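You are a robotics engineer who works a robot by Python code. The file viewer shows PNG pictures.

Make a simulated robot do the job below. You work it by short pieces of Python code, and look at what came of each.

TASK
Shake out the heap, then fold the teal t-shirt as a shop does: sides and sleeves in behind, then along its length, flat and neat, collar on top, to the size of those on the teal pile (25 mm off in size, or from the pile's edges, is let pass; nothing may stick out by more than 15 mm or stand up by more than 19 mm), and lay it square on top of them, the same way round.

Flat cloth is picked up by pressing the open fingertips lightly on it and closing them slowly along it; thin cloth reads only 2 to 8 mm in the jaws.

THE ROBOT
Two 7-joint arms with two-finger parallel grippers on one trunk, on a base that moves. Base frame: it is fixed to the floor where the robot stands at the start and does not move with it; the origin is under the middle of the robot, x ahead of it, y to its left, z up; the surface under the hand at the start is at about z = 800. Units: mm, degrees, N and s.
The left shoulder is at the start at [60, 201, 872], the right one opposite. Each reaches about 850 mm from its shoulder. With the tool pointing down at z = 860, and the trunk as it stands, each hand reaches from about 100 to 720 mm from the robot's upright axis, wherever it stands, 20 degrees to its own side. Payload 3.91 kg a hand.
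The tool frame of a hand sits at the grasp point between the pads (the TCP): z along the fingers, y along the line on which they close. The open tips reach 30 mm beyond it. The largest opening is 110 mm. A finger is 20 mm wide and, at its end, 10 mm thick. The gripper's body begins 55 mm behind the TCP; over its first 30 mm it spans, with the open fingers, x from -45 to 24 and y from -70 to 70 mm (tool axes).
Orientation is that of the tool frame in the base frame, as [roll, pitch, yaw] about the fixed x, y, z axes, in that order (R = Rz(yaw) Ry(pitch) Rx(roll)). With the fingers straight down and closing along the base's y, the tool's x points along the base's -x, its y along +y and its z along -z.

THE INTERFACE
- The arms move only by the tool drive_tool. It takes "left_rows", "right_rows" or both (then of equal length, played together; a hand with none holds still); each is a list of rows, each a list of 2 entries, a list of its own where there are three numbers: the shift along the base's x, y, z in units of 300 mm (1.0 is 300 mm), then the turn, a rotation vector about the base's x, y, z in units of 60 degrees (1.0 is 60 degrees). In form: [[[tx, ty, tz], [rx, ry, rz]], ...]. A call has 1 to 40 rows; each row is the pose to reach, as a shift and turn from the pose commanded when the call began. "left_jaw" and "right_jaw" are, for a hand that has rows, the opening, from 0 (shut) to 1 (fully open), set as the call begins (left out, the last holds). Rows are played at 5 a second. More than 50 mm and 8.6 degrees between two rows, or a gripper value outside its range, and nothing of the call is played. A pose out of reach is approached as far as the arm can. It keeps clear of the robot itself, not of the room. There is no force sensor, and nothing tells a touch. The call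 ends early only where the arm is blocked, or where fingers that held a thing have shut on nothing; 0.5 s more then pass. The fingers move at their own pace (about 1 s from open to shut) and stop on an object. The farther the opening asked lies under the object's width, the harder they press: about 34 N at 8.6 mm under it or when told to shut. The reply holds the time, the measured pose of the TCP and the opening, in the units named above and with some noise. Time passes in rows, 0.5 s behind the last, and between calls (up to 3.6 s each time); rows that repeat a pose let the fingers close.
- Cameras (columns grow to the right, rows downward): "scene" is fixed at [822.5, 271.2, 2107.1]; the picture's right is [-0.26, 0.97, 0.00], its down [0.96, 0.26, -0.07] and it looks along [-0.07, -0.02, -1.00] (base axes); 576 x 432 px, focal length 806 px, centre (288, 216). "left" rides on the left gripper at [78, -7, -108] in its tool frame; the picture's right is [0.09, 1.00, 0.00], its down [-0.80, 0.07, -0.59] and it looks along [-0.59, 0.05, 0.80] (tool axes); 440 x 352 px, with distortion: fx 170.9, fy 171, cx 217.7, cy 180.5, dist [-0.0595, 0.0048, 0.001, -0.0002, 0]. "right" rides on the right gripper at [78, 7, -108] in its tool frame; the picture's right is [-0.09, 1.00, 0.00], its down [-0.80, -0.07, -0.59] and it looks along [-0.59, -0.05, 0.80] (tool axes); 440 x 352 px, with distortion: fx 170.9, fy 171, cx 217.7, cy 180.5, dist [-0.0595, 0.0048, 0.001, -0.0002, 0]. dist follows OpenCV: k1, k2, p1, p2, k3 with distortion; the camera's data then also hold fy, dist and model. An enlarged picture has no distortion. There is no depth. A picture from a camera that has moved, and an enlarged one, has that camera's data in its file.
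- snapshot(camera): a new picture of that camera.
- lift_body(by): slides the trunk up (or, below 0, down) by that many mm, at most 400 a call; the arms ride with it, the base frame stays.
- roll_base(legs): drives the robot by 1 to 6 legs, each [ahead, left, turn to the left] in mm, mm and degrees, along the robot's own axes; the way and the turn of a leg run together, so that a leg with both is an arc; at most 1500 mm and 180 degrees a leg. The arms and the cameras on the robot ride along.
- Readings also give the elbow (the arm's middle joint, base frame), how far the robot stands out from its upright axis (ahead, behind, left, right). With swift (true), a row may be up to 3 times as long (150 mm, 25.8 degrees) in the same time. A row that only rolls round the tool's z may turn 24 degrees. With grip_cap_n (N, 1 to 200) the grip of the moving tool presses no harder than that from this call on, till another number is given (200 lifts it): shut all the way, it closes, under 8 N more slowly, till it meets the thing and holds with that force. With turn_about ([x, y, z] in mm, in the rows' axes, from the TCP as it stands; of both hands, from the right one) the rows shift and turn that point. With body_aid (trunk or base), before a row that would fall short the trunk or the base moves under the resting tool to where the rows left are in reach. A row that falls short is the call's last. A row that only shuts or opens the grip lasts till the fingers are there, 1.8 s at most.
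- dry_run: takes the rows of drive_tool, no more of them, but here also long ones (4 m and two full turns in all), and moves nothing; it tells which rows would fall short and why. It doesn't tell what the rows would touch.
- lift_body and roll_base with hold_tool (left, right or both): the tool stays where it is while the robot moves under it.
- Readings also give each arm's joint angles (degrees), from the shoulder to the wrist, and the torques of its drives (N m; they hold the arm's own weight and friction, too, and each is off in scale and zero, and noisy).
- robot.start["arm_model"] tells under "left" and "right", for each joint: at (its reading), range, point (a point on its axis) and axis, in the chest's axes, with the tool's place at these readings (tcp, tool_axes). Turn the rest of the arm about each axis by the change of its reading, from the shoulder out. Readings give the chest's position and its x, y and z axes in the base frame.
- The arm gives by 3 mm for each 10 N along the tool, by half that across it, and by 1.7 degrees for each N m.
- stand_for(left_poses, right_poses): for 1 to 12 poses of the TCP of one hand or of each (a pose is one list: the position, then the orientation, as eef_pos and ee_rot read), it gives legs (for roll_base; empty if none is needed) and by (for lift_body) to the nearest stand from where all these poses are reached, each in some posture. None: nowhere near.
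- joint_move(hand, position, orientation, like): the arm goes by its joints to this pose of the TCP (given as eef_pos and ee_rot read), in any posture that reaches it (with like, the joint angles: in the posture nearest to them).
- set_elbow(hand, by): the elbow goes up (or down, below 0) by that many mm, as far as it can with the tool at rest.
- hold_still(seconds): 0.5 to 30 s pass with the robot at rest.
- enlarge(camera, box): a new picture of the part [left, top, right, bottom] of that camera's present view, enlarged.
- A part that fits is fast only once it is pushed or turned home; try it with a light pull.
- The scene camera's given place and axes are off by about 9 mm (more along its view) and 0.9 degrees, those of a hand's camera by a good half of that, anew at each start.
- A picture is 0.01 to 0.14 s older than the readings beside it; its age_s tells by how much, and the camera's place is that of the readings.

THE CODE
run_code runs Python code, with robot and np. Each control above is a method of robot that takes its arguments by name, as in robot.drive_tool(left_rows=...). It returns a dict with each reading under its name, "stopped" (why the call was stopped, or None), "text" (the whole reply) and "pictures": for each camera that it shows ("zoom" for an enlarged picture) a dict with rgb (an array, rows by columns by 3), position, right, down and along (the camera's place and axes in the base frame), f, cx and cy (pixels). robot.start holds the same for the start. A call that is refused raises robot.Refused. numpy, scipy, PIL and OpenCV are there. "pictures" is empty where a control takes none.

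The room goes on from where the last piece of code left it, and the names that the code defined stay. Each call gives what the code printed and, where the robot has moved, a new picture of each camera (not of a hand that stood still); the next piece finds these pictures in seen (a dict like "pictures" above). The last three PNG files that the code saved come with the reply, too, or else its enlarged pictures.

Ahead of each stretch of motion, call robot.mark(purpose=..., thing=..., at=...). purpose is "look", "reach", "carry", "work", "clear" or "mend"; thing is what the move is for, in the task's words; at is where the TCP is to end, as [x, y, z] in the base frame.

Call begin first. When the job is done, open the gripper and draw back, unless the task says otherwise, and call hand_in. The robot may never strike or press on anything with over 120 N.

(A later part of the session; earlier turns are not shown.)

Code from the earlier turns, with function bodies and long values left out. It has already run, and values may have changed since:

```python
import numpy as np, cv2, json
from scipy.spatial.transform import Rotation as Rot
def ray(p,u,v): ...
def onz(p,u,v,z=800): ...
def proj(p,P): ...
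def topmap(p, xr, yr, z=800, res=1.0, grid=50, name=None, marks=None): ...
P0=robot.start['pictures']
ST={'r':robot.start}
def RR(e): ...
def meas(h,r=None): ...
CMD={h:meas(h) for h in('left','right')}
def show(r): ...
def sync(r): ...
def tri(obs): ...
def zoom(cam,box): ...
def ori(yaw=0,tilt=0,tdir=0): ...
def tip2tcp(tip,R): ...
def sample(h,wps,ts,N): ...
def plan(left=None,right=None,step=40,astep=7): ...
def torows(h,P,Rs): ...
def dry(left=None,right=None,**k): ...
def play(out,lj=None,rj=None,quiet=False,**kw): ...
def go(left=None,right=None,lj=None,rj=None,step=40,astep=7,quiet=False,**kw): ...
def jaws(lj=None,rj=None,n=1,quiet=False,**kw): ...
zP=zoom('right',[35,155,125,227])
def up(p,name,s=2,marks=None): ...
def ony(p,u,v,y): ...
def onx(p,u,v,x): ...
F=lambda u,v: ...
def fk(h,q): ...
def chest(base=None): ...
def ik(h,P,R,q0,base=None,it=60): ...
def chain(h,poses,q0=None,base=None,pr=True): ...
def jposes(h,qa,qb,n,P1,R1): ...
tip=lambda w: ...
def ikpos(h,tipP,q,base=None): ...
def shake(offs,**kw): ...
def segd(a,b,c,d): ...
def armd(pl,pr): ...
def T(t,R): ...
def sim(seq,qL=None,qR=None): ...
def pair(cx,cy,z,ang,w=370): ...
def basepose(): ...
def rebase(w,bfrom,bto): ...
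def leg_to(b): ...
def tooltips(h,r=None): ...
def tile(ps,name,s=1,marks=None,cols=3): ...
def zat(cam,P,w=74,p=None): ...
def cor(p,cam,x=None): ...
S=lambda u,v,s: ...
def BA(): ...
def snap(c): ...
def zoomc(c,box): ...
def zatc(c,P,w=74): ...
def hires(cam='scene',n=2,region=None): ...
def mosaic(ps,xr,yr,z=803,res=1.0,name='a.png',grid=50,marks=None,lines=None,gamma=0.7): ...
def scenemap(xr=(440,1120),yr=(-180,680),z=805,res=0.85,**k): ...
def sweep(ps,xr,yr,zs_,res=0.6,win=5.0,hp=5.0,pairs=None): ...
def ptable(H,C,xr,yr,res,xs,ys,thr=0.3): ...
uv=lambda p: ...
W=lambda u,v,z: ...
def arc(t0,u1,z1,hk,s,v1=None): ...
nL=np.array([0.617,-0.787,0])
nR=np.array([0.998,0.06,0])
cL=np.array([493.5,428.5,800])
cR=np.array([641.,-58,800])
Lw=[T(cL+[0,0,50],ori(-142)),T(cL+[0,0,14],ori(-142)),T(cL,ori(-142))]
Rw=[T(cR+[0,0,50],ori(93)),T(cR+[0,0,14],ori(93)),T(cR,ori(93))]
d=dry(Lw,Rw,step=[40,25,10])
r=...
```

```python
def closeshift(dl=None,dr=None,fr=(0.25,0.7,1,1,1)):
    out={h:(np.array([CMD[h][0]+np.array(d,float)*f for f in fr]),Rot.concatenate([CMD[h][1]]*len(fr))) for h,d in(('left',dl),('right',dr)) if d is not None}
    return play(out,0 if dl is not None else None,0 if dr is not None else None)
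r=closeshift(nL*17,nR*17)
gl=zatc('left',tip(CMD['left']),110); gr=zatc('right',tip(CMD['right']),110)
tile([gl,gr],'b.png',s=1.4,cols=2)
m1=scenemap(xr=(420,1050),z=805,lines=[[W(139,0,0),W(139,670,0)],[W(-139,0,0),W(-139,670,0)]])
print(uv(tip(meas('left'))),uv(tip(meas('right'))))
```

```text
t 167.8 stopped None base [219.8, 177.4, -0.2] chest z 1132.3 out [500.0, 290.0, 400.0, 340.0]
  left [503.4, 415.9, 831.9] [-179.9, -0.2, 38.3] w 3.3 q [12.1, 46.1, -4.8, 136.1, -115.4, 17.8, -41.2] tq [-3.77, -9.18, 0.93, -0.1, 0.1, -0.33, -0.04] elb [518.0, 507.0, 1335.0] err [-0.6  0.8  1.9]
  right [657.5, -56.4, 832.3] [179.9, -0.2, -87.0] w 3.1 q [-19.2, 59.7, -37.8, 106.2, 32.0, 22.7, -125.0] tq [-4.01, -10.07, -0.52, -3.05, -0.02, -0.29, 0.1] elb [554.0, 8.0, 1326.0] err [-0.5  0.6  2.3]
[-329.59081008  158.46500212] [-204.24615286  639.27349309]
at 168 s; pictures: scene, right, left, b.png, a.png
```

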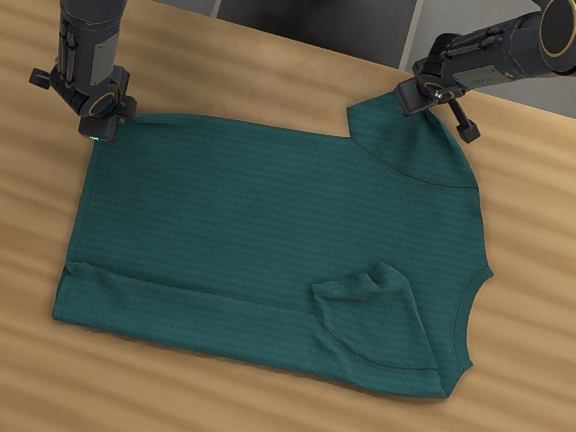

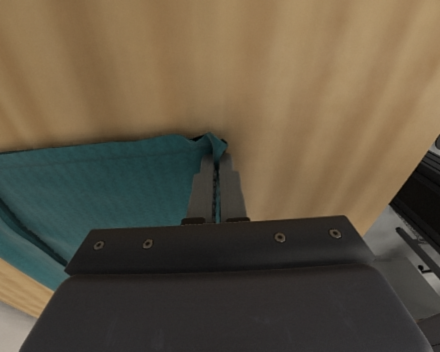

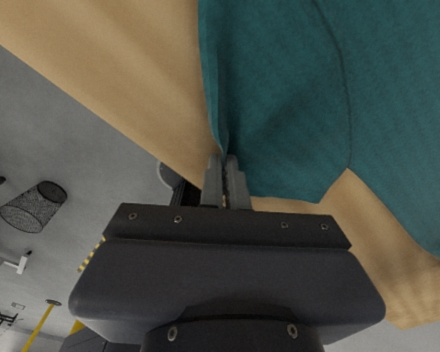

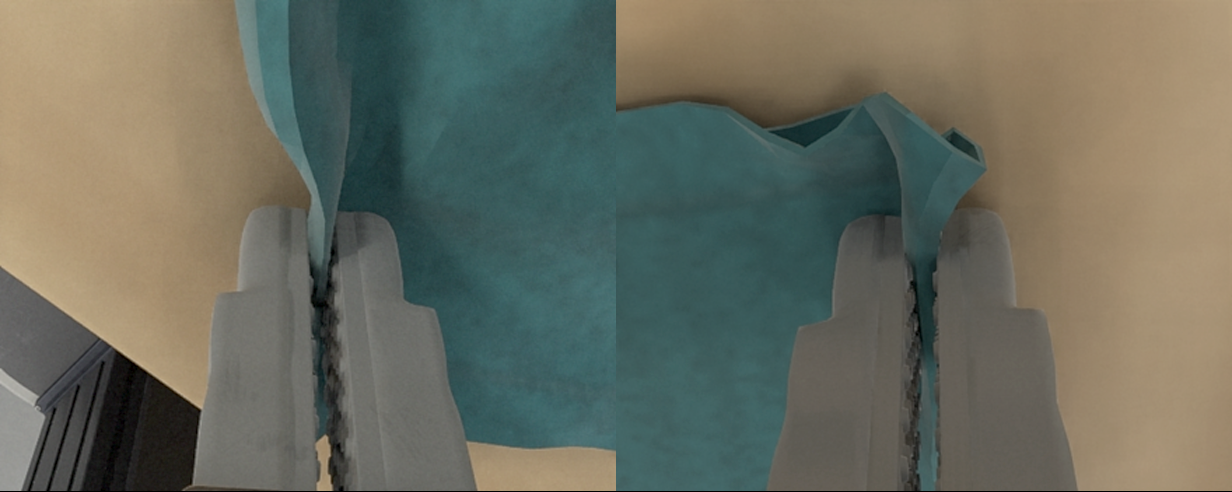

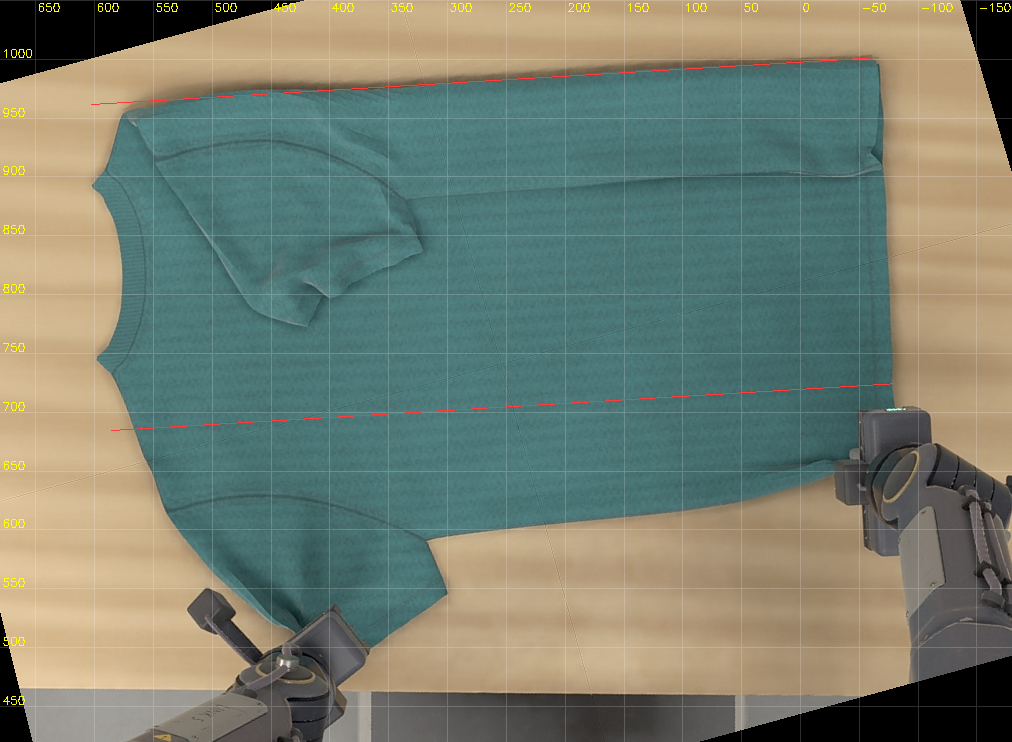

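```python
Lw=[T(W(-326,158,825),ori(-140)),T(W(-305,158,850),ori(-128)),T(W(-230,158,856),ori(-100,3,-120)),T(W(-130,159,860),ori(-72,8,-120)),T(W(-60,160,858),ori(-55,13,-115)),T(W(-4,162,846),ori(-43,17,-110)),T(W(21,163,830),ori(-38,20,-105))]
Rw=[T(W(-204,640,810),ori(93)),T(W(-204,640,820),ori(93)),T(W(-203,640,828),ori(93,3,180)),T(W(-192,640,842),ori(93,10,180)),T(W(-152,640,848),ori(93,17,180)),T(W(-110,640,837),ori(93,23,180)),T(W(-90,640,820),ori(93,27,180))]
d=dry(Lw,Rw,step=25)
if 'every row' in d['text']:
    robot.mark(purpose='work',thing="fold the t-shirt's near side and sleeve in",at=Lw[-1][0].round().tolist())
    r=go(Lw,Rw,step=25)
    m1=scenemap(xr=(560,1060),z=808,lines=[[W(139,0,0),W(139,670,0)],[W(-139,0,0),W(-139,670,0)]])
    x=mosaic([snap('left')]+hires('left',2,(0,0,440,260)),(600,1000),(200,660),z=810,res=0.6,name='b.png',lines=[[W(139,0,0),W(139,670,0)],[W(-139,0,0),W(-139,670,0)]])
    x=mosaic([snap('right')]+hires('right',2,(0,0,440,260)),(600,1000),(-150,300),z=810,res=0.6,name='c.png',lines=[[W(139,0,0),W(139,670,0)],[W(-139,0,0),W(-139,670,0)]])
```

```text
18 rows: every row is in reach
t 172.5 stopped None base [219.8, 177.4, -0.2] chest z 1132.9 out [720.0, 290.0, 390.0, 330.0]
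  left [856.8, 442.5, 858.0] [-161.6, 7.5, 143.4] w 3.3 q [16.5, 73.9, 7.1, 39.7, -9.4, 71.2, -47.8] tq [-6.4, -19.98, 1.89, -4.63, 0.43, 0.16, 0.0] elb [591.0, 498.0, 1189.0] err [ 0.4  0.  -0.2]
  right [785.6, -50.2, 845.7] [153.0, 1.5, -87.2] w 3.1 q [-8.6, 83.9, -44.9, 42.4, 22.6, 86.8, -104.6] tq [-6.4, -18.41, -1.52, -4.62, -0.26, 0.43, 0.07] elb [611.0, 11.0, 1184.0] err [ 0.4 -0.1 -1. ]
at 173 s; pictures: scene, right, left, a.png, b.png, c.png
```

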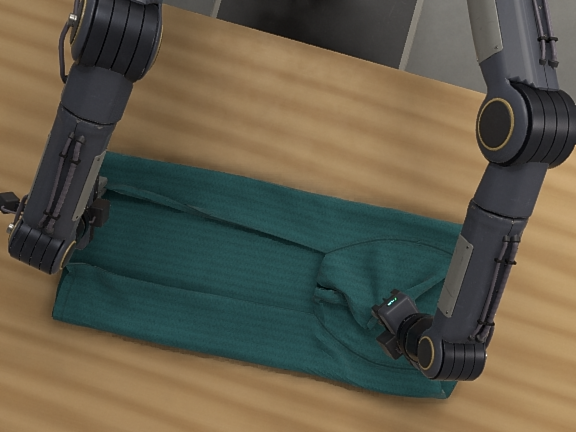

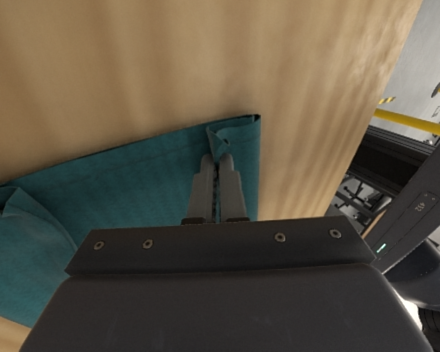

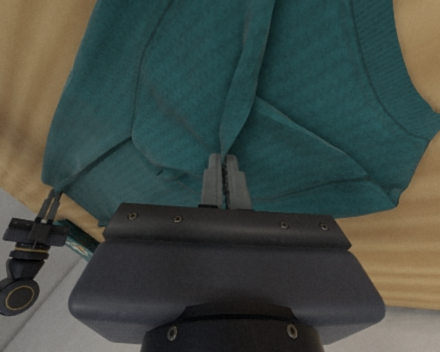

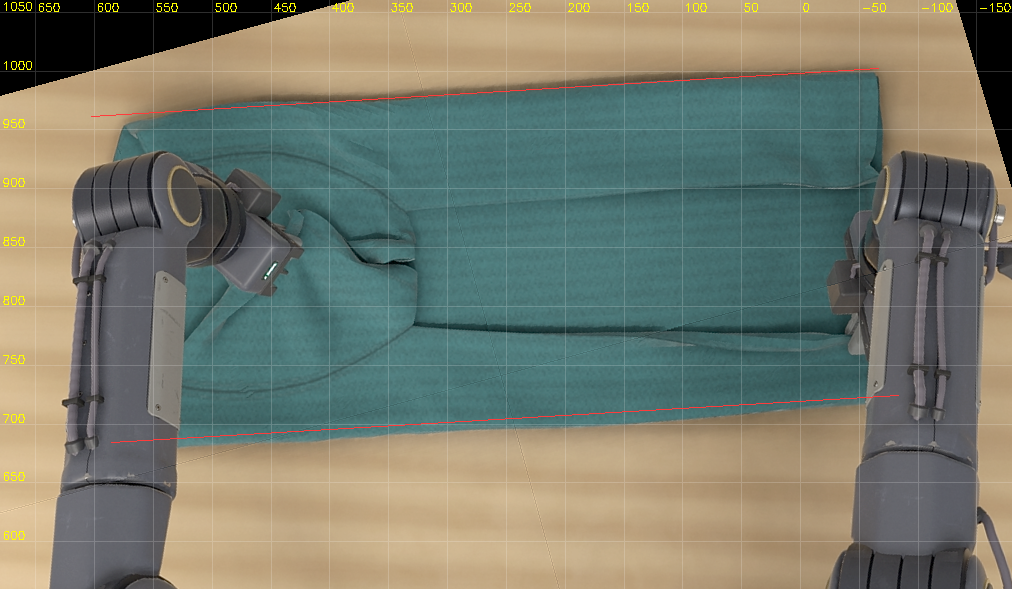

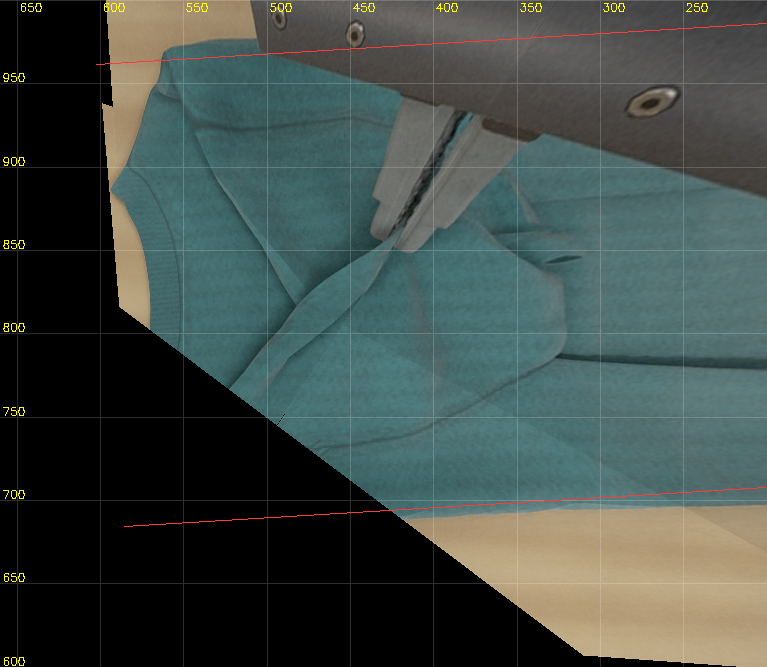

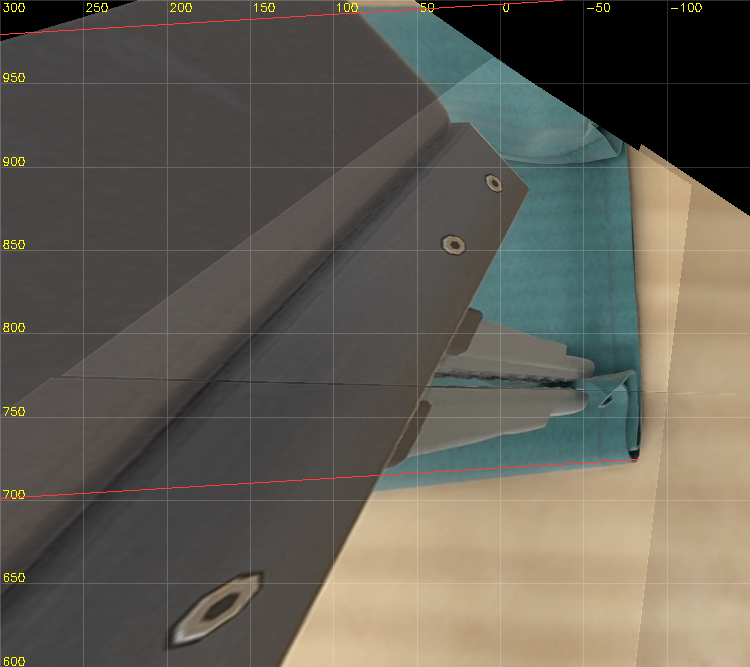

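```python
r=go([T(W(35,163,829),ori(-38,20,-105))],[T(W(-78,643,819),ori(93,27,180))],step=8)
m1=scenemap(xr=(560,1060),z=808,lines=[[W(139,0,0),W(139,670,0)],[W(-139,0,0),W(-139,670,0)]])
```

```text
t 173.4 stopped None base [219.8, 177.4, -0.2] chest z 1132.9 out [730.0, 290.0, 390.0, 330.0]
  left [870.7, 442.7, 857.1] [-161.6, 7.5, 143.3] w 3.3 q [15.8, 77.6, 7.1, 31.9, -9.4, 75.3, -48.2] tq [-6.49, -20.57, 1.57, -4.79, 0.42, 0.06, 0.04] elb [597.0, 489.0, 1170.0] err [ 0.3 -0.6 -0.1]
  right [797.2, -52.9, 845.2] [153.0, 1.5, -87.2] w 3.1 q [-6.4, 85.7, -44.7, 36.4, 22.4, 89.8, -103.5] tq [-5.66, -18.68, -1.36, -5.4, -0.24, 0.5, 0.09] elb [614.0, 3.0, 1170.0] err [-0.2 -0.5 -0.5]
at 174 s; pictures: scene, right, left, a.png
```

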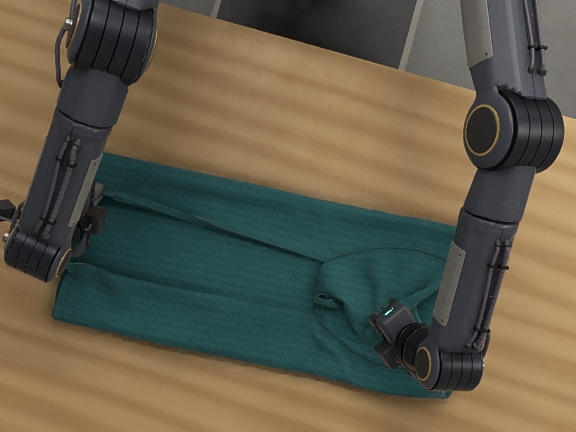

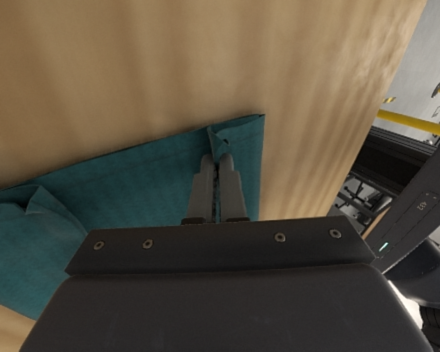

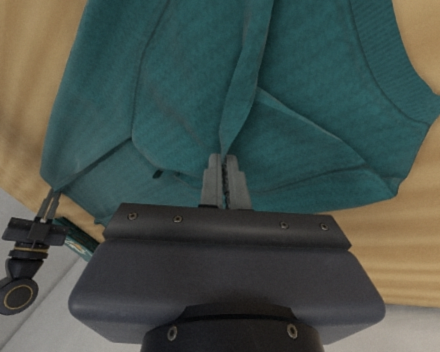

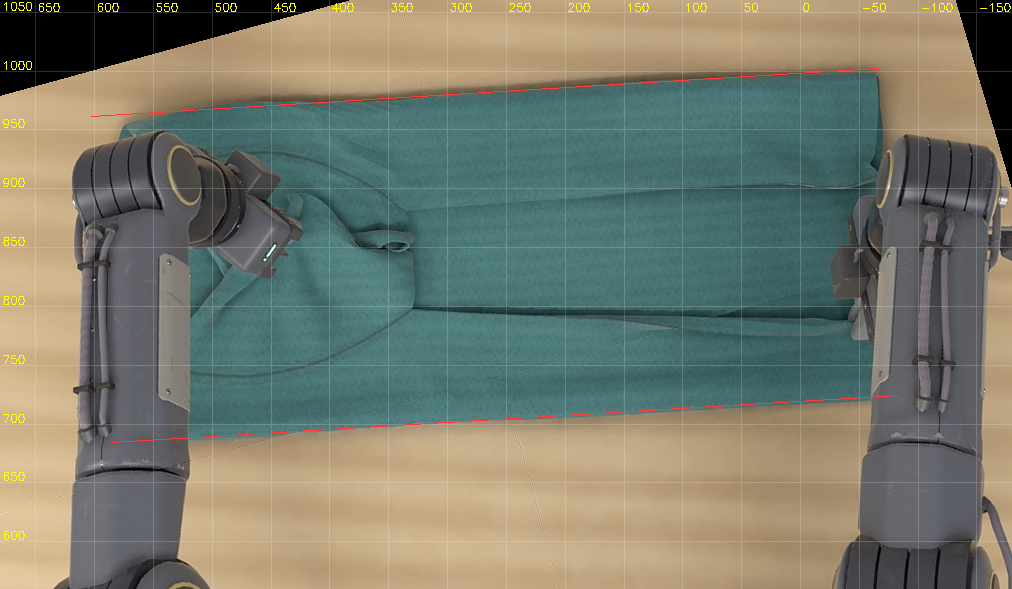

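```python
robot.mark(purpose='clear',thing="the t-shirt's near flap",at=[780,540,990])
pl=tip(CMD['left']); pr_=tip(CMD['right']); nl=np.array([0.6,0.8,0])
r=go([T(pl+[0,0,2],ori(-38,14,-105))]*2,[T(pr_+[0,0,1],ori(93,15,180))]*2,lj=0.28,rj=0.28,quiet=True)
Lw=[T(pl+nl*18+[0,0,-2],ori(-38,3,-105)),T(pl+nl*55+[0,0,-4],ori(-38,0)),T(pl+nl*65+[0,0,30],ori(-38,0)),T((800,600,960),ori(-50,0))]
Rw=[T(pr_+[18,0,-4],ori(93,2,180)),T(pr_+[60,2,-5],ori(93)),T(pr_+[70,0,30],ori(93)),T((760,-110,950),ori(93))]
d=dry(Lw,Rw,step=[14,16,22,40])
if 'every row' in d['text']:
    r=go(Lw,Rw,step=[14,16,22,40])
    m1=scenemap(xr=(560,1060),z=808,lines=[[W(139,0,0),W(139,670,0)],[W(-139,0,0),W(-139,670,0)]])
    cs1=zoomc('scene',[295,215,495,365]); up(cs1,'b.png',1.6); cl1=zatc('left',(850,400,815),150); up(cl1,'c.png',2)
```

```text
13 rows: every row is in reach
t 177.9 stopped None base [219.8, 177.4, -0.2] chest z 1132.6 out [640.0, 290.0, 500.0, 390.0]
  left [799.9, 599.8, 989.9] [179.9, 0.2, 130.1] w 31.4 q [19.4, 47.9, -0.8, 59.2, -19.8, 66.9, -62.8] tq [-5.67, -17.68, 1.23, -5.58, 0.02, 0.09, 0.01] elb [516.0, 535.0, 1317.0] err [-0.1 -0.2 -0.1]
  right [759.5, -109.9, 979.4] [-179.9, 0.2, -87.0] w 31.1 q [-22.2, 51.9, -50.8, 82.6, 22.5, 55.2, -118.7] tq [-5.05, -13.07, -1.32, -5.63, -0.12, 0.04, 0.12] elb [525.0, -1.0, 1363.0] err [-0.5  0.1 -0.6]
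at 178 s; pictures: scene, right, left, a.png, b.png, c.png
```

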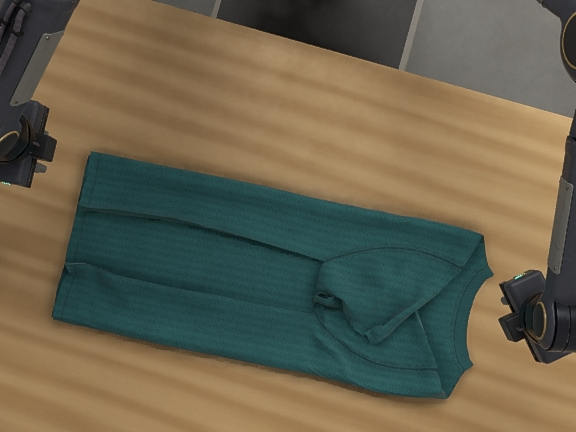

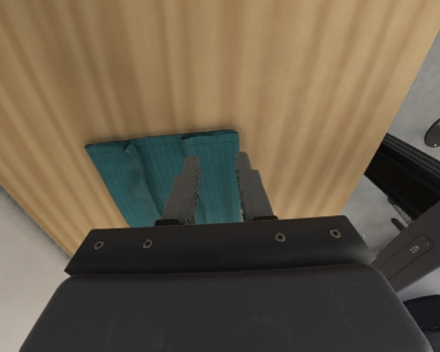

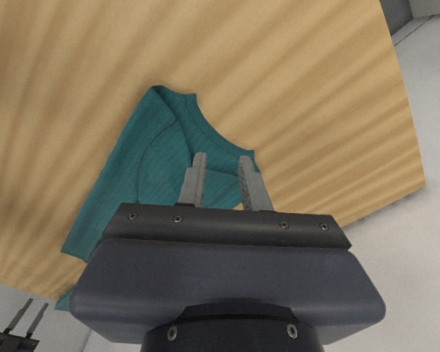

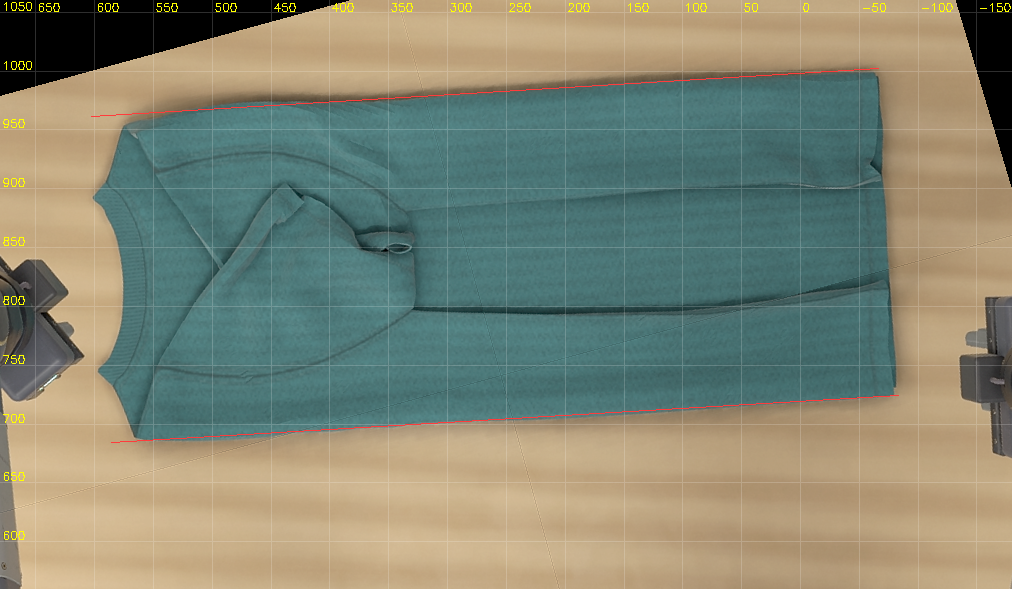

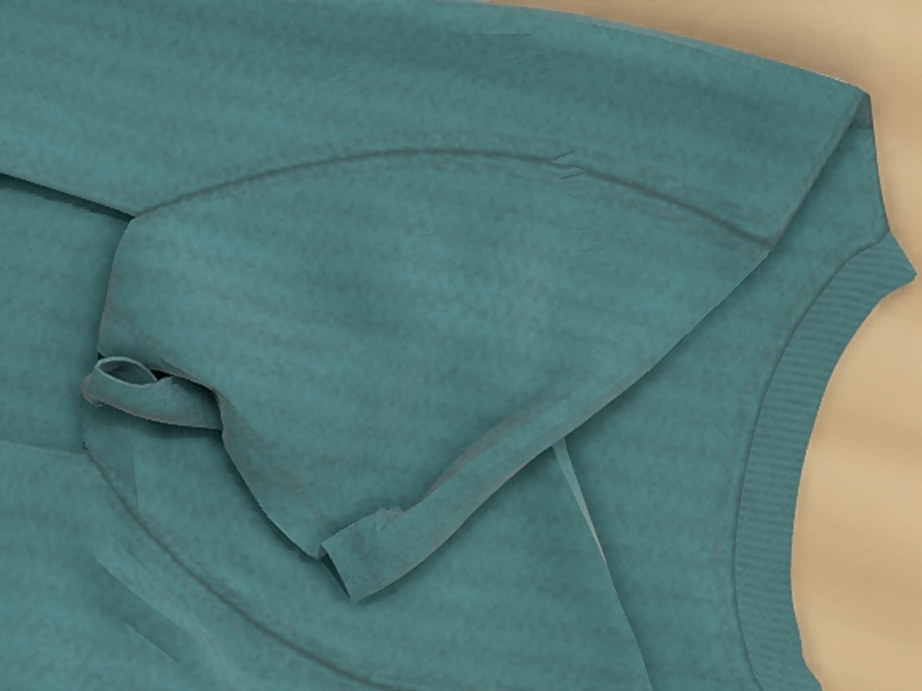

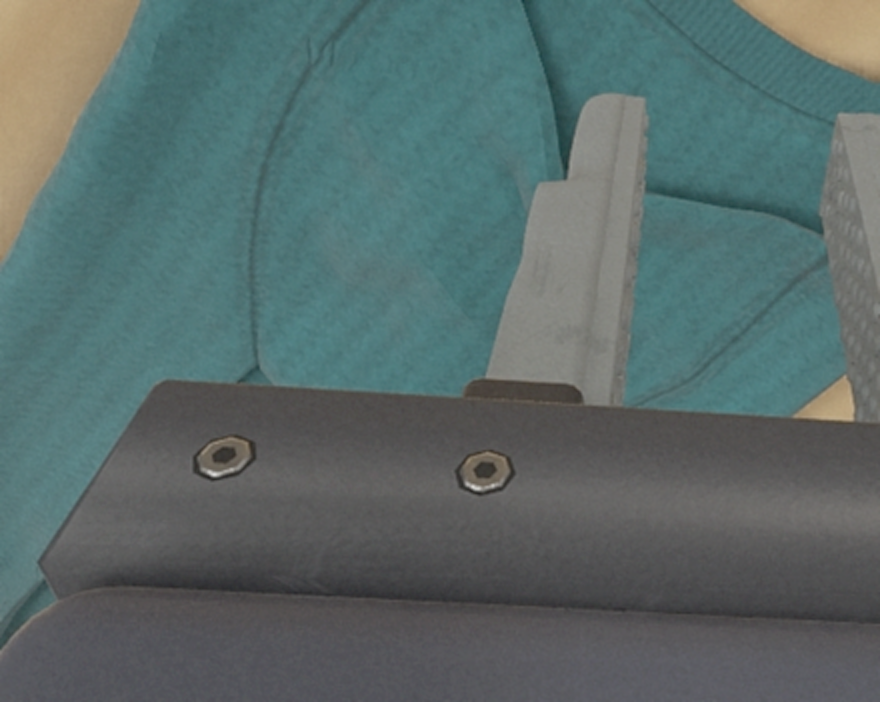

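```python
cr,cl_=cor(P0['right'],'right'),cor(P0['left'],'left')
print('right leg',onz(cr,120,94,10),onz(cl_,75,92,10),'left leg',onz(cr,361,77,10),onz(cl_,296,112,10))
print('table right end',onz(cor(zP,'right'),[22,190,222],[108,300,332],800))
pr=snap('right'); x=mosaic([pr],(-100,700),(-300,600),z=250,res=1.5,name='a.png'); print(basepose())
def feas(base,l,r_,qL,qR):
    qL,eL,aL,pl=ik('left',l[0],l[1],qL,base,it=40); qR,eR,aR,pr=ik('right',r_[0],r_[1],qR,base,it=40)
    return qL,qR,max(eL,eR)+max(aL,aR)*5,armd(pl,pr),pl,pr
def ori2(yaw,lx,ly):
    t=np.hypot(lx,ly); return ori(yaw,t,np.degrees(np.arctan2(ly,lx)))
q0L=np.array([-10,50,0,70,-10,50,0.]); q0R=np.array([10,50,0,70,10,50,0.])
for far in('left','right'):
  for base in [(410,-385,0),(400,-355,-15),(390,-340,-30),(380,-335,-45),(370,-345,-60),(230,-600,0),(200,-750,20),(200,-500,-25)]:
    out=[]
    for y,z,lx,ly in[(-310,1205,35,-10),(-480,1040,35,0),(-640,870,30,0),(-690,865,30,-10)]:
        f=T((1103,y,z),ori2(0,lx,ly)); n=T((893,y,z),ori2(0,lx*0.6,ly))
        l,r_=(f,n) if far=='left' else (n,f)
        a=feas(base,l,r_,q0L,q0R); out.append('e%3.0f d%3.0f q4 %2.0f/%2.0f'%(a[2],a[3],a[0][3],a[1][3]))
    print(far,base,' | '.join(out))
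```

```text
right leg [ 503.89011358 -670.92902405   10.        ] [ 508.45831973 -661.62975053   10.        ] left leg [522.15365983 832.6866376   10.        ] [520.76476109 835.72597939  10.        ]
table right end [[ 883.18492193 -708.74162815  800.        ]
 [1191.80252165 -727.16082951  800.        ]
 [1258.87998913 -725.7352733   800.        ]]
[ 2.198e+02  1.774e+02 -2.000e-01]
left (410, -385, 0) e  0 d 49 q4 57/65 | e  0 d 80 q4 50/109 | e381 d 88 q4  2/113 | e418 d109 q4  2/113
left (400, -355, -15) e  0 d 56 q4 68/54 | e  0 d 85 q4 61/97 | e253 d 98 q4  2/99 | e313 d106 q4  2/98
left (390, -340, -30) e  0 d 55 q4 77/38 | e  0 d 87 q4 73/82 | e  0 d113 q4 28/82 | e  0 d116 q4 20/81
left (380, -335, -45) e 63 d 48 q4 84/ 2 | e  0 d 88 q4 84/66 | e  0 d111 q4 50/62 | e  0 d114 q4 47/61
left (370, -345, -60) e406 d 64 q4 86/ 2 | e  0 d 87 q4 93/46 | e  0 d109 q4 68/38 | e  0 d114 q4 65/37
left (230, -600, 0) e752 d 90 q4  2/ 2 | e380 d 16 q4  2/32 | e654 d 43 q4  2/62 | e674 d 58 q4  2/63
left (200, -750, 20) e992 d  7 q4  2/ 2 | e941 d 71 q4  2/ 2 | e893 d 99 q4  2/57 | e872 d 86 q4  2/59
left (200, -500, -25) e794 d202 q4  2/ 2 | e448 d113 q4  2/ 2 | e509 d 53 q4  2/ 2 | e528 d 62 q4  2/ 2
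right (410, -385, 0) e  0 d 58 q4 91/12 | e  0 d 59 q4 88/74 | e  0 d101 q4 55/73 | e  0 d104 q4 51/72
right (400, -355, -15) e422 d 35 q4 98/ 2 | e  0 d 37 q4 94/54 | e  0 d 63 q4 61/50 | e  0 d 61 q4 58/49
right (390, -340, -30) e675 d128 q4 104/ 2 | e  0 d 21 q4 102/21 | e 91 d 31 q4 72/ 2 | e103 d 35 q4 69/ 2
right (380, -335, -45) e810 d194 q4 108/ 2 | e422 d 17 q4 111/ 2 | e552 d 58 q4 84/ 2 | e556 d 63 q4 82/ 2
right (370, -345, -60) e884 d143 q4 110/ 2 | e781 d 69 q4 120/ 2 | e740 d 51 q4 98/ 2 | e784 d 36 q4 96/ 2
right (230, -600, 0) e1055 d356 q4 41/ 2 | e841 d144 q4 67/ 2 | e523 d 14 q4 52/ 2 | e520 d  6 q4 50/ 2
right (200, -750, 20) e1143 d174 q4  2/ 2 | e894 d205 q4 22/ 2 | e546 d 49 q4 17/ 2 | e540 d 29 q4 14/ 2
right (200, -500, -25) e1108 d324 q4 62/ 2 | e957 d216 q4 78/ 2 | e897 d146 q4 58/ 2 | e933 d158 q4 56/ 2
at 178 s; pictures: a.png
```

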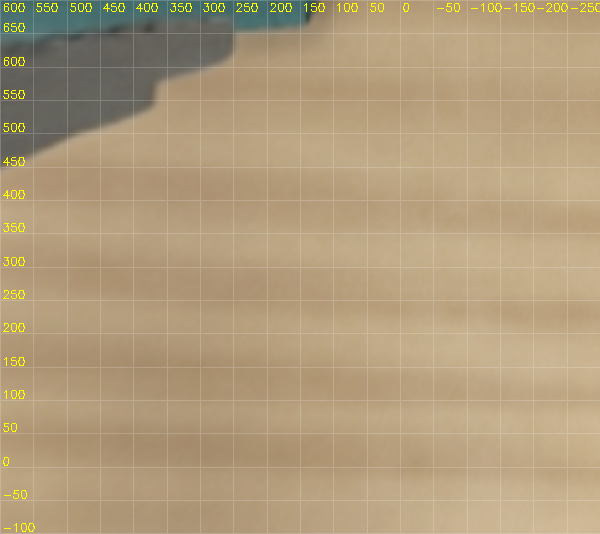

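```python
def ori2(yaw,lx,ly):
    d=np.array([np.tan(np.radians(lx)),np.tan(np.radians(ly))]); return ori(yaw,np.degrees(np.arctan(np.hypot(*d))),np.degrees(np.arctan2(d[1],d[0])))
XN,XF=885,1110
for far,base in [('left',(390,-340,-30)),('left',(385,-335,-40)),('left',(380,-335,-50)),('right',(425,-390,0)),('right',(410,-370,10))]:
    print(far,base)
    for y,z in[(-320,1200),(-480,1040),(-640,870),(-690,865)]:
        res=[]
        for lf in(0,15,30):
          for ln in(15,30,45):
            for lyf,lyn in[(0,0),(-20,0),(20,20),(0,20),(20,0)]:
                f=T((XF,y,z),ori2(0,lf,lyf)); n=T((XN,y,z),ori2(0,ln,lyn))
                l,r_=(f,n) if far=='left' else (n,f)
                a=feas(base,l,r_,q0L,q0R)
                if a[2]<2 and min(a[0][3],a[1][3])>25: res.append((round(a[3]),lf,lyf,ln,lyn,round(a[0][3]),round(a[1][3])))
        print('  ',y,sorted(res)[::-1][:4])
```

```text
left (390, -340, -30)
   -320 [(161, 30, -20, 45, 0, 71, 80), (159, 30, 0, 45, 20, 67, 86), (149, 15, 0, 45, 20, 45, 86), (145, 15, -20, 45, 0, 51, 80)]
   -480 [(237, 0, -20, 45, 0, 36, 106), (234, 15, -20, 45, 0, 59, 106), (232, 15, 0, 45, 20, 46, 106), (221, 0, -20, 30, 0, 36, 93)]
   -640 [(234, 15, -20, 45, 0, 28, 104), (227, 15, -20, 30, 0, 28, 94), (207, 30, -20, 45, 0, 48, 104), (205, 15, -20, 15, 0, 28, 81)]
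   -690 [(207, 30, -20, 45, 0, 30, 100), (200, 30, -20, 30, 0, 30, 91), (165, 30, -20, 15, 0, 30, 77)]
left (385, -335, -40)
   -320 [(160, 30, 0, 45, 20, 73, 78), (148, 30, -20, 45, 0, 76, 73), (143, 15, 0, 45, 20, 53, 78), (140, 30, 0, 30, 20, 73, 62)]
   -480 [(234, 15, -20, 45, 0, 68, 98), (232, 15, 0, 45, 20, 57, 97), (230, 0, -20, 45, 0, 48, 98), (229, 0, 0, 45, 20, 31, 97)]
   -640 [(234, 15, -20, 45, 0, 44, 94), (227, 15, -20, 30, 0, 44, 84), (209, 15, -20, 15, 0, 44, 69), (207, 30, -20, 45, 0, 59, 94)]
   -690 [(234, 15, -20, 45, 0, 26, 90), (227, 15, -20, 30, 0, 26, 80), (208, 15, -20, 15, 0, 26, 64), (207, 30, -20, 45, 0, 46, 90)]
left (380, -335, -50)
   -320 [(155, 30, 0, 45, 20, 78, 70), (134, 30, 0, 30, 20, 78, 52), (127, 15, 0, 30, 20, 59, 52), (124, 15, 0, 45, 20, 59, 70)]
   -480 [(232, 15, 0, 45, 20, 66, 88), (225, 0, 0, 45, 20, 44, 88), (217, 15, -20, 30, 0, 74, 75), (217, 0, 0, 30, 20, 44, 73)]
   -640 [(247, 0, -20, 45, 0, 34, 84), (240, 0, -20, 30, 0, 34, 73), (234, 15, -20, 45, 0, 56, 84), (233, 0, -20, 15, 0, 34, 55)]
   -690 [(234, 15, -20, 45, 0, 44, 79), (227, 15, -20, 30, 0, 44, 68), (211, 15, -20, 15, 0, 44, 49), (207, 30, -20, 45, 0, 58, 79)]
right (425, -390, 0)
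   -320 [(174, 30, 20, 45, 0, 114, 40), (153, 30, 20, 30, 0, 101, 40), (133, 30, 20, 15, 0, 88, 40), (130, 30, 20, 45, 20, 108, 40)]
   -480 [(158, 30, 20, 45, 0, 108, 72), (155, 15, 20, 30, 0, 99, 53), (152, 30, 20, 30, 0, 99, 72), (147, 15, 20, 45, 0, 108, 53)]
   -640 [(125, 15, 20, 15, 0, 59, 52), (123, 30, 20, 30, 0, 69, 70), (120, 30, 20, 15, 0, 59, 70), (119, 30, 0, 15, 20, 26, 75)]
   -690 [(116, 30, 20, 30, 0, 54, 66), (108, 15, 20, 15, 0, 42, 46), (107, 30, 20, 15, 0, 42, 66), (104, 15, 0, 15, 0, 42, 56)]
right (410, -370, 10)
   -320 [(178, 30, 20, 45, 0, 104, 52), (154, 30, 20, 30, 0, 90, 52), (133, 30, 20, 15, 0, 75, 52), (130, 30, 20, 45, 20, 97, 52)]
   -480 [(150, 30, 20, 30, 0, 86, 78), (145, 15, 20, 30, 0, 86, 60), (139, 30, 20, 45, 0, 96, 78), (128, 15, 20, 45, 0, 96, 60)]
   -640 [(127, 15, 20, 15, 0, 36, 56), (119, 30, 20, 15, 0, 36, 73), (112, 30, 20, 30, 0, 51, 73), (110, 30, 0, 15, 0, 36, 80)]
   -690 [(111, 30, 20, 30, 0, 30, 68), (95, 30, 0, 30, 0, 30, 76), (92, 15, 20, 30, 0, 30, 49), (83, 15, 0, 30, 0, 30, 60)]
at 178 s; pictures: none, as the robot has not moved
```

```python
robot.mark(purpose='reach',thing="the t-shirt's standing cuff corner",at=[885,345,900])
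r=robot.roll_base(legs=[leg_to((335,240,-40))]); sync(r); show(r)
cs1=zoomc('scene',[295,240,445,352])
cl0=zatc('left',(860,385,820),110)
Lw=[T((900,350,885),ori(-10))]; Rw=[T((690,-200,930),ori(10,8,0))]
d=dry(Lw,Rw)
if 'every row' in d['text']:
    r=go(Lw,Rw,lj=0.2,rj=0.42)
    cl1=zatc('left',(860,385,820),170); up(cl1,'a.png',2); up(cs1,'b.png',1.6)
    xr,yr=(780,940),(310,490)
    H,C=sweep([cl1,cs1],xr,yr,np.arange(798,850,1.0),win=3.5)
    ptable(H,C,xr,yr,0.6,range(930,785,-8),range(480,315,-10),0.4)
```

```text
t 180.2 stopped None base [335.3, 242.7, -39.4] chest z 1132.8 out [640.0, 290.0, 500.0, 390.0]
  left [1050.5, 197.6, 990.5] [179.9, 0.0, 90.9] w 31.4 q [19.3, 47.7, -0.9, 59.3, -19.8, 67.0, -62.6] tq [-5.02, -16.94, 1.7, -5.63, 0.12, 0.05, -0.09] elb [790.0, 327.0, 1318.0] err [0. 0. 0.]
  right [569.4, -325.6, 979.6] [-180.0, 0.1, -126.4] w 31.1 q [-22.3, 51.9, -50.8, 82.6, 22.5, 55.3, -118.7] tq [-4.66, -12.73, -1.76, -5.68, -0.06, 0.03, 0.14] elb [458.0, -92.0, 1363.0] err [0. 0. 0.]
12 rows: every row is in reach
t 183.5 stopped None base [335.2, 242.7, -39.3] chest z 1132.0 out [600.0, 290.0, 510.0, 300.0]
  left [900.7, 349.9, 914.5] [-180.0, 0.2, 170.0] w 22.3 q [19.9, 30.8, -22.4, 106.6, -8.2, 31.9, -2.2] tq [-3.74, -11.9, 0.26, -3.56, 0.03, 0.11, -0.01] elb [733.0, 374.0, 1385.0] err [ 0.7 -0.1 -0.5]
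  right [686.3, -200.0, 959.7] [-178.5, 7.9, -169.9] w 46.1 q [-41.0, 61.5, -53.7, 87.0, 40.8, 48.6, -69.3] tq [-4.32, -14.16, -2.61, -4.85, -0.02, -0.08, 0.04] elb [507.0, 2.0, 1351.0] err [ 0.5  0.  -0. ]
x\y    480   470   460   450   440   430   420   410   400   390   380   370   360   350   340   330   320
 930     .     .     .     .     .     .     .     .     .   815   807   799   845   838   840   843   839
 922     .     .     .     .     .     .   808   799   849   824   819   849   820   818     .     .   849
 914     .     .     .   805     .   823   813   813   814   814   812   812   816     .     .     .     .
 906     .   812   816   813   813   815   822   815   814   814   813   814     .     .   814     .     .
 898   845   800   849   814   814     .   825   818   816   819   808   813     .     .   834     .     .
 890   843   812   813   813     .     .     .   821   821   822   811   819     .     .     .     .     .
 882   807   812   813   814   826   815   817   818   827   830   813     .   810   829     .     .     .
 874   810   813   814   821   822   815   817     .   829   834     .     .   848   849     .     .     .
 866   814   815   817   822   822   817   822   822   836     .     .     .     .     .     .     .     .
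 858   819   817   823   822     .   820   822   824   826   801     .     .     .   829     .     .     .
 850   817   820   825   821   822   825     .     .     .     .     .     .   798     .     .     .     .
 842   817   825   825   820   827   824     .     .     .     .     .     .     .     .     .   798     .
 834   812   816   824     .   827   840   849   849     .     .   798     .     .     .     .     .     .
 826     .     .   825   827   845   835   845     .     .     .     .     .     .     .     .   828     .
 818     .   814     .     .   817   828   835     .     .     .     .     .     .     .     .     .     .
 810   801     .     .     .     .     .     .     .     .     .     .     .     .     .     .   798     .
 802   798   805   811   798   824     .     .   829   818   849   846   808   849   849   809     .     .
 794     .     .     .     .     .     .     .     .   798     .     .   798   798   833   798     .   841
 786     .     .     .     .     .     .     .     .     .     .     .     .     .     .     .     .     .
at 184 s; pictures: scene, right, left, a.png, b.png
```

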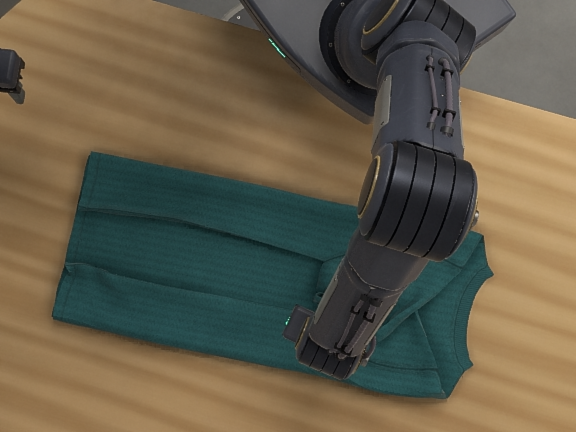

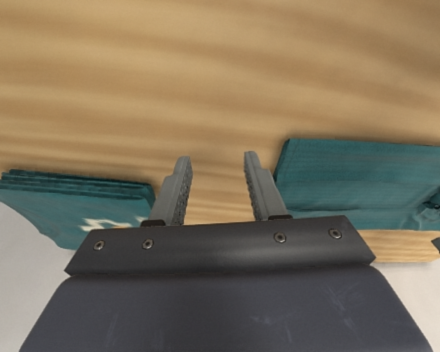

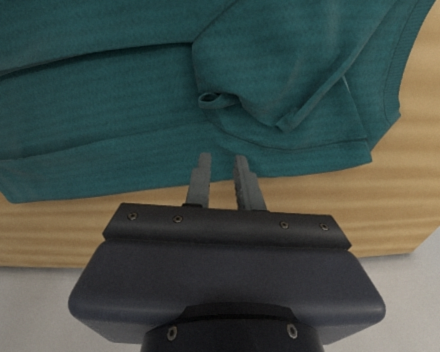

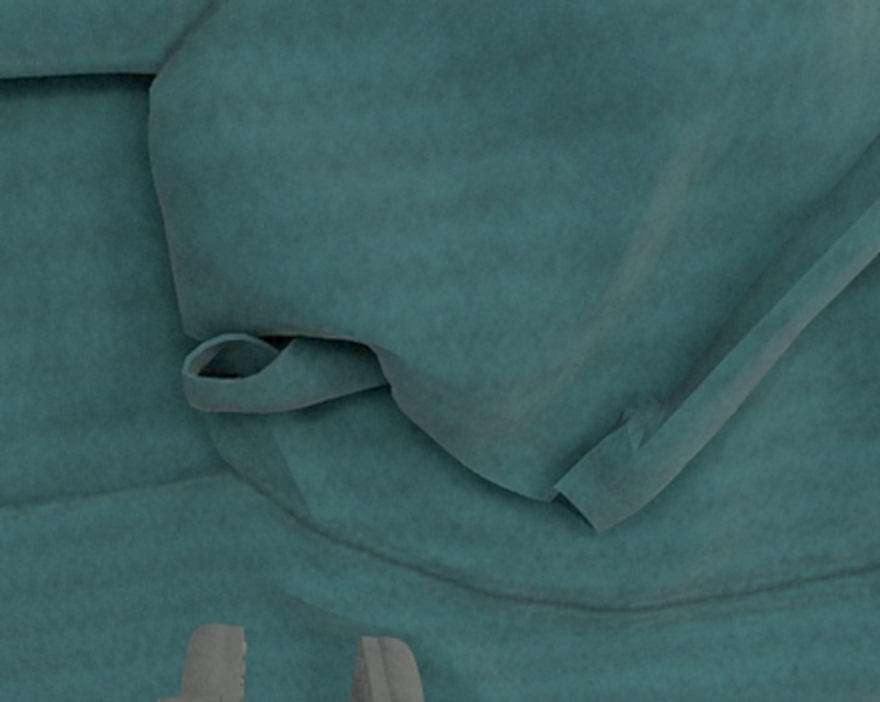

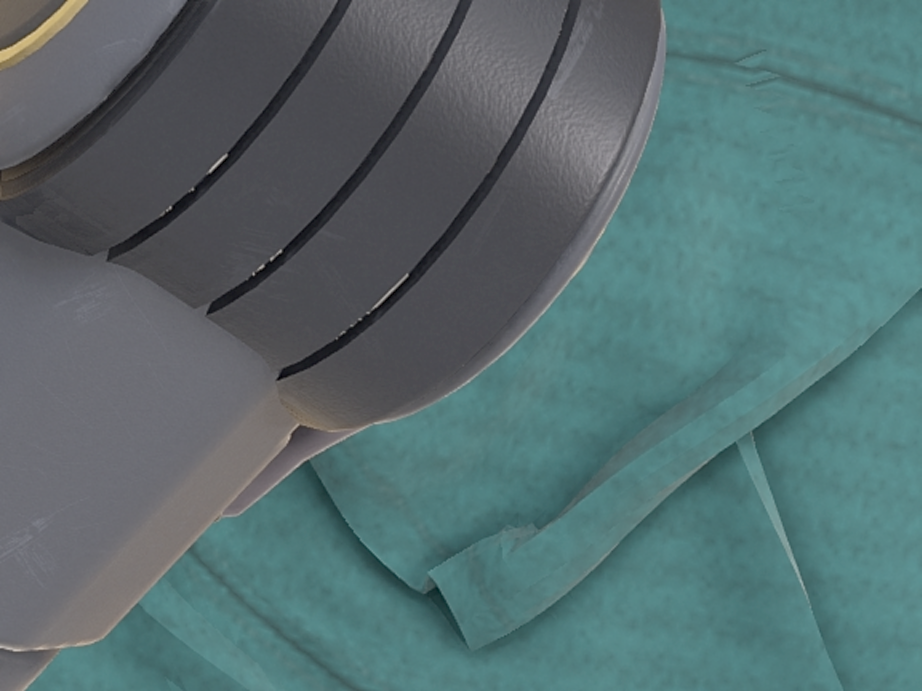

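```python
cam=snap('scene')
def tri_map(xy,p,u,v,z=808):
    q=proj(cam,np.array([xy[0],xy[1],z])); return tri([(cam,q[0],q[1]),(p,u,v)])
print('ring',tri_map((850,342),cl1,*S(235,355,2)),tri_map((848,331),cl1,*S(185,372,2)))
print('curl',tri([(cs1,)+S(472,650,1.6),(cl1,)+S(598,531,2)]),tri([(cs1,)+S(428,572,1.6),(cl1,)+S(555,488,2)]))
print('near cuff hump',tri_map((850,376),cl1,*S(374,346,2)),'near cuff corner',tri_map((845,329),cl1,*S(185,332,2)),'armpit',tri_map((797,329),cl1,*S(157,75,2)))
```

```text
ring (array([849.5, 340.7, 831.8]), [0.0, 0.0]) (array([848.2, 330.2, 847.1]), [1.3, 1.3])
curl (array([906.3, 436.9, 807.3]), [1.7, 1.7]) (array([889.2, 419.7, 818.7]), [1.4, 1.4])
near cuff hump (array([849.5, 372.3, 835.7]), [1.5, 1.5]) near cuff corner (array([845.2, 328.8, 820.7]), [0.6, 0.6]) armpit (array([798. , 328.9, 800.9]), [1.2, 1.2])
at 184 s; pictures: none, as the robot has not moved
```

```python
sync(ST['r'])
Lw=[T((830,325,850),ori(-22)),T((832,326,822),ori(-22)),T((858,372,820),ori(-22)),T((880,415,818),ori(-25)),T((910,462,817),ori(-28)),T((915,470,850),ori(-25)),T((905,400,900),ori(-15))]
d=dry(Lw,step=[35,18,14,14,14,25,35])
if 'every row' in d['text']:
    robot.mark(purpose='work',thing="smooth the t-shirt's near cuff",at=[910,462,847])
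    r=go(Lw,lj=0.05,step=[35,18,14,14,14,25,35])
    cl1=zatc('left',(860,395,820),170); up(cl1,'a.png',2)
```

```text
19 rows: every row is in reach
t 187.8 stopped None base [335.2, 242.7, -39.3] chest z 1132.0 out [600.0, 290.0, 550.0, 300.0]
  left [904.8, 400.4, 930.6] [179.9, -0.3, 165.0] w 4.6 q [32.9, 26.3, -13.8, 104.9, -14.1, 36.2, -9.6] tq [-2.52, -12.28, 0.86, -3.94, 0.13, 0.11, -0.05] elb [720.0, 417.0, 1389.1] err [-0.2  0.4  0.6]
  right [686.3, -200.1, 959.7] [-178.5, 7.9, -169.9] w 46.1 q [-41.0, 61.5, -53.7, 86.9, 40.8, 48.6, -69.3] tq [-5.07, -14.08, -2.61, -4.81, 0.05, -0.08, 0.1] elb [507.0, 2.0, 1351.0] err [ 0.  -0.1  0. ]
at 188 s; pictures: scene, left, a.png
```

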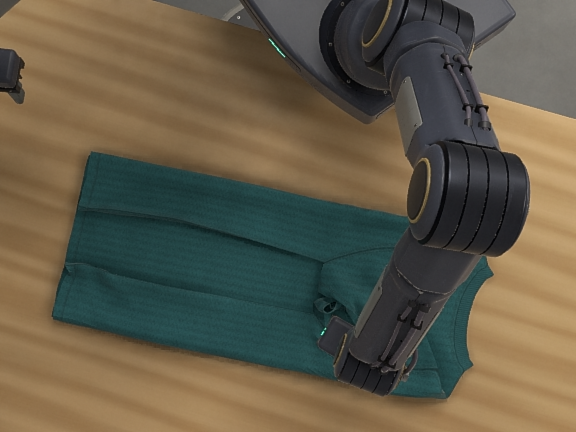

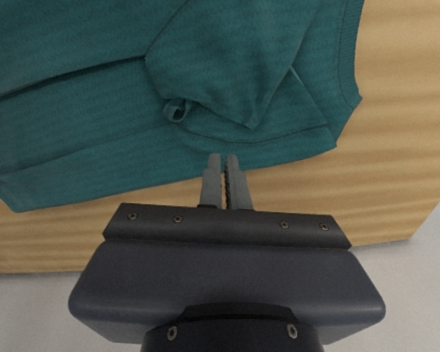

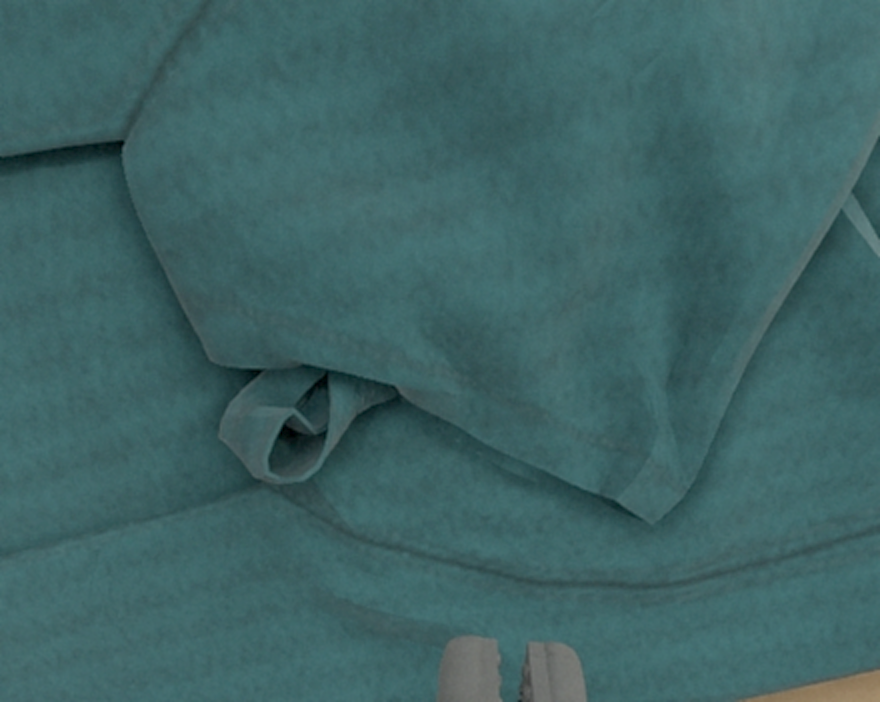

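```python
sync(ST['r'])
print(onz(cl1,*S(290,450,2),825),onz(cl1,*S(222,435,2),820),onz(cl1,*S(400,388,2),818),onz(cl1,*S(210,360,2),815))
Lw=[T((888,378,850),ori(-15)),T((885,372,818),ori(-15)),T((872,335,816),ori(-15)),T((858,292,814),ori(-15)),T((865,260,850),ori(-12)),T((930,60,890),ori(0)),T(W(95,660,850),ori(3.4))]
Rw=[(CMD['right'][0],None)]*5+[T((730,-120,890),ori(5,8,0)),T(W(-95,660,850),ori(3.4,10,3.4))]
d=dry(Lw,Rw,step=[35,18,14,14,25,40,35])
if 'every row' in d['text']:
    robot.mark(purpose='work',thing="smooth the t-shirt's far cuff corner",at=[858,292,844])
    r=go(Lw[:5],step=[35,18,14,14,25],quiet=True)
    cl1=zatc('left',(860,340,815),150); up(cl1,'b.png',2)
    robot.mark(purpose='reach',thing="the t-shirt's hem corners",at=W(95,660,830).round().tolist())
    r=go(Lw[5:],Rw[5:],lj=0.42,rj=0.42,step=[40,35])
    gl0=zatc('left',W(95,665,805),150); gr0=zatc('right',W(-95,665,805),150)
    tile([gl0,gr0],'c.png',s=1.5,cols=2,marks=[[W(95,668,806),W(139,668,806)],[W(-95,668,806),W(-139,668,806)]])
    m1=scenemap(xr=(560,1060),z=808,lines=[[W(139,0,0),W(139,670,0)],[W(-139,0,0),W(-139,670,0)]])
```

```text
[869.90589214 351.30054728 825.        ] [864.2705741  333.61806395 820.        ] [861.68564596 381.91932635 818.        ] [847.35659029 335.49140444 815.        ]
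21 rows: every row is in reach
t 193.1 stopped None base [335.2, 242.7, -39.3] chest z 1132.7 out [730.0, 290.0, 290.0, 300.0]
  left [957.2, -59.9, 880.5] [-179.9, 0.3, -176.4] w 45.9 q [-8.6, 77.2, -20.5, 40.2, -0.2, 64.4, 46.7] tq [-6.7, -19.8, -0.13, -5.42, 0.05, -0.06, -0.09] elb [747.0, 135.0, 1220.0] err [-0.2 -0.9  0.5]
  right [762.1, -70.5, 879.7] [180.0, 9.9, -176.5] w 46.1 q [-50.8, 76.7, -47.1, 82.7, 50.8, 40.9, -51.6] tq [-4.0, -16.48, -2.62, -4.46, 0.03, -0.12, 0.05] elb [549.0, 78.0, 1293.0] err [-0.5  0.2  0.2]
at 193 s; pictures: scene, right, left, b.png, c.png, a.png
```

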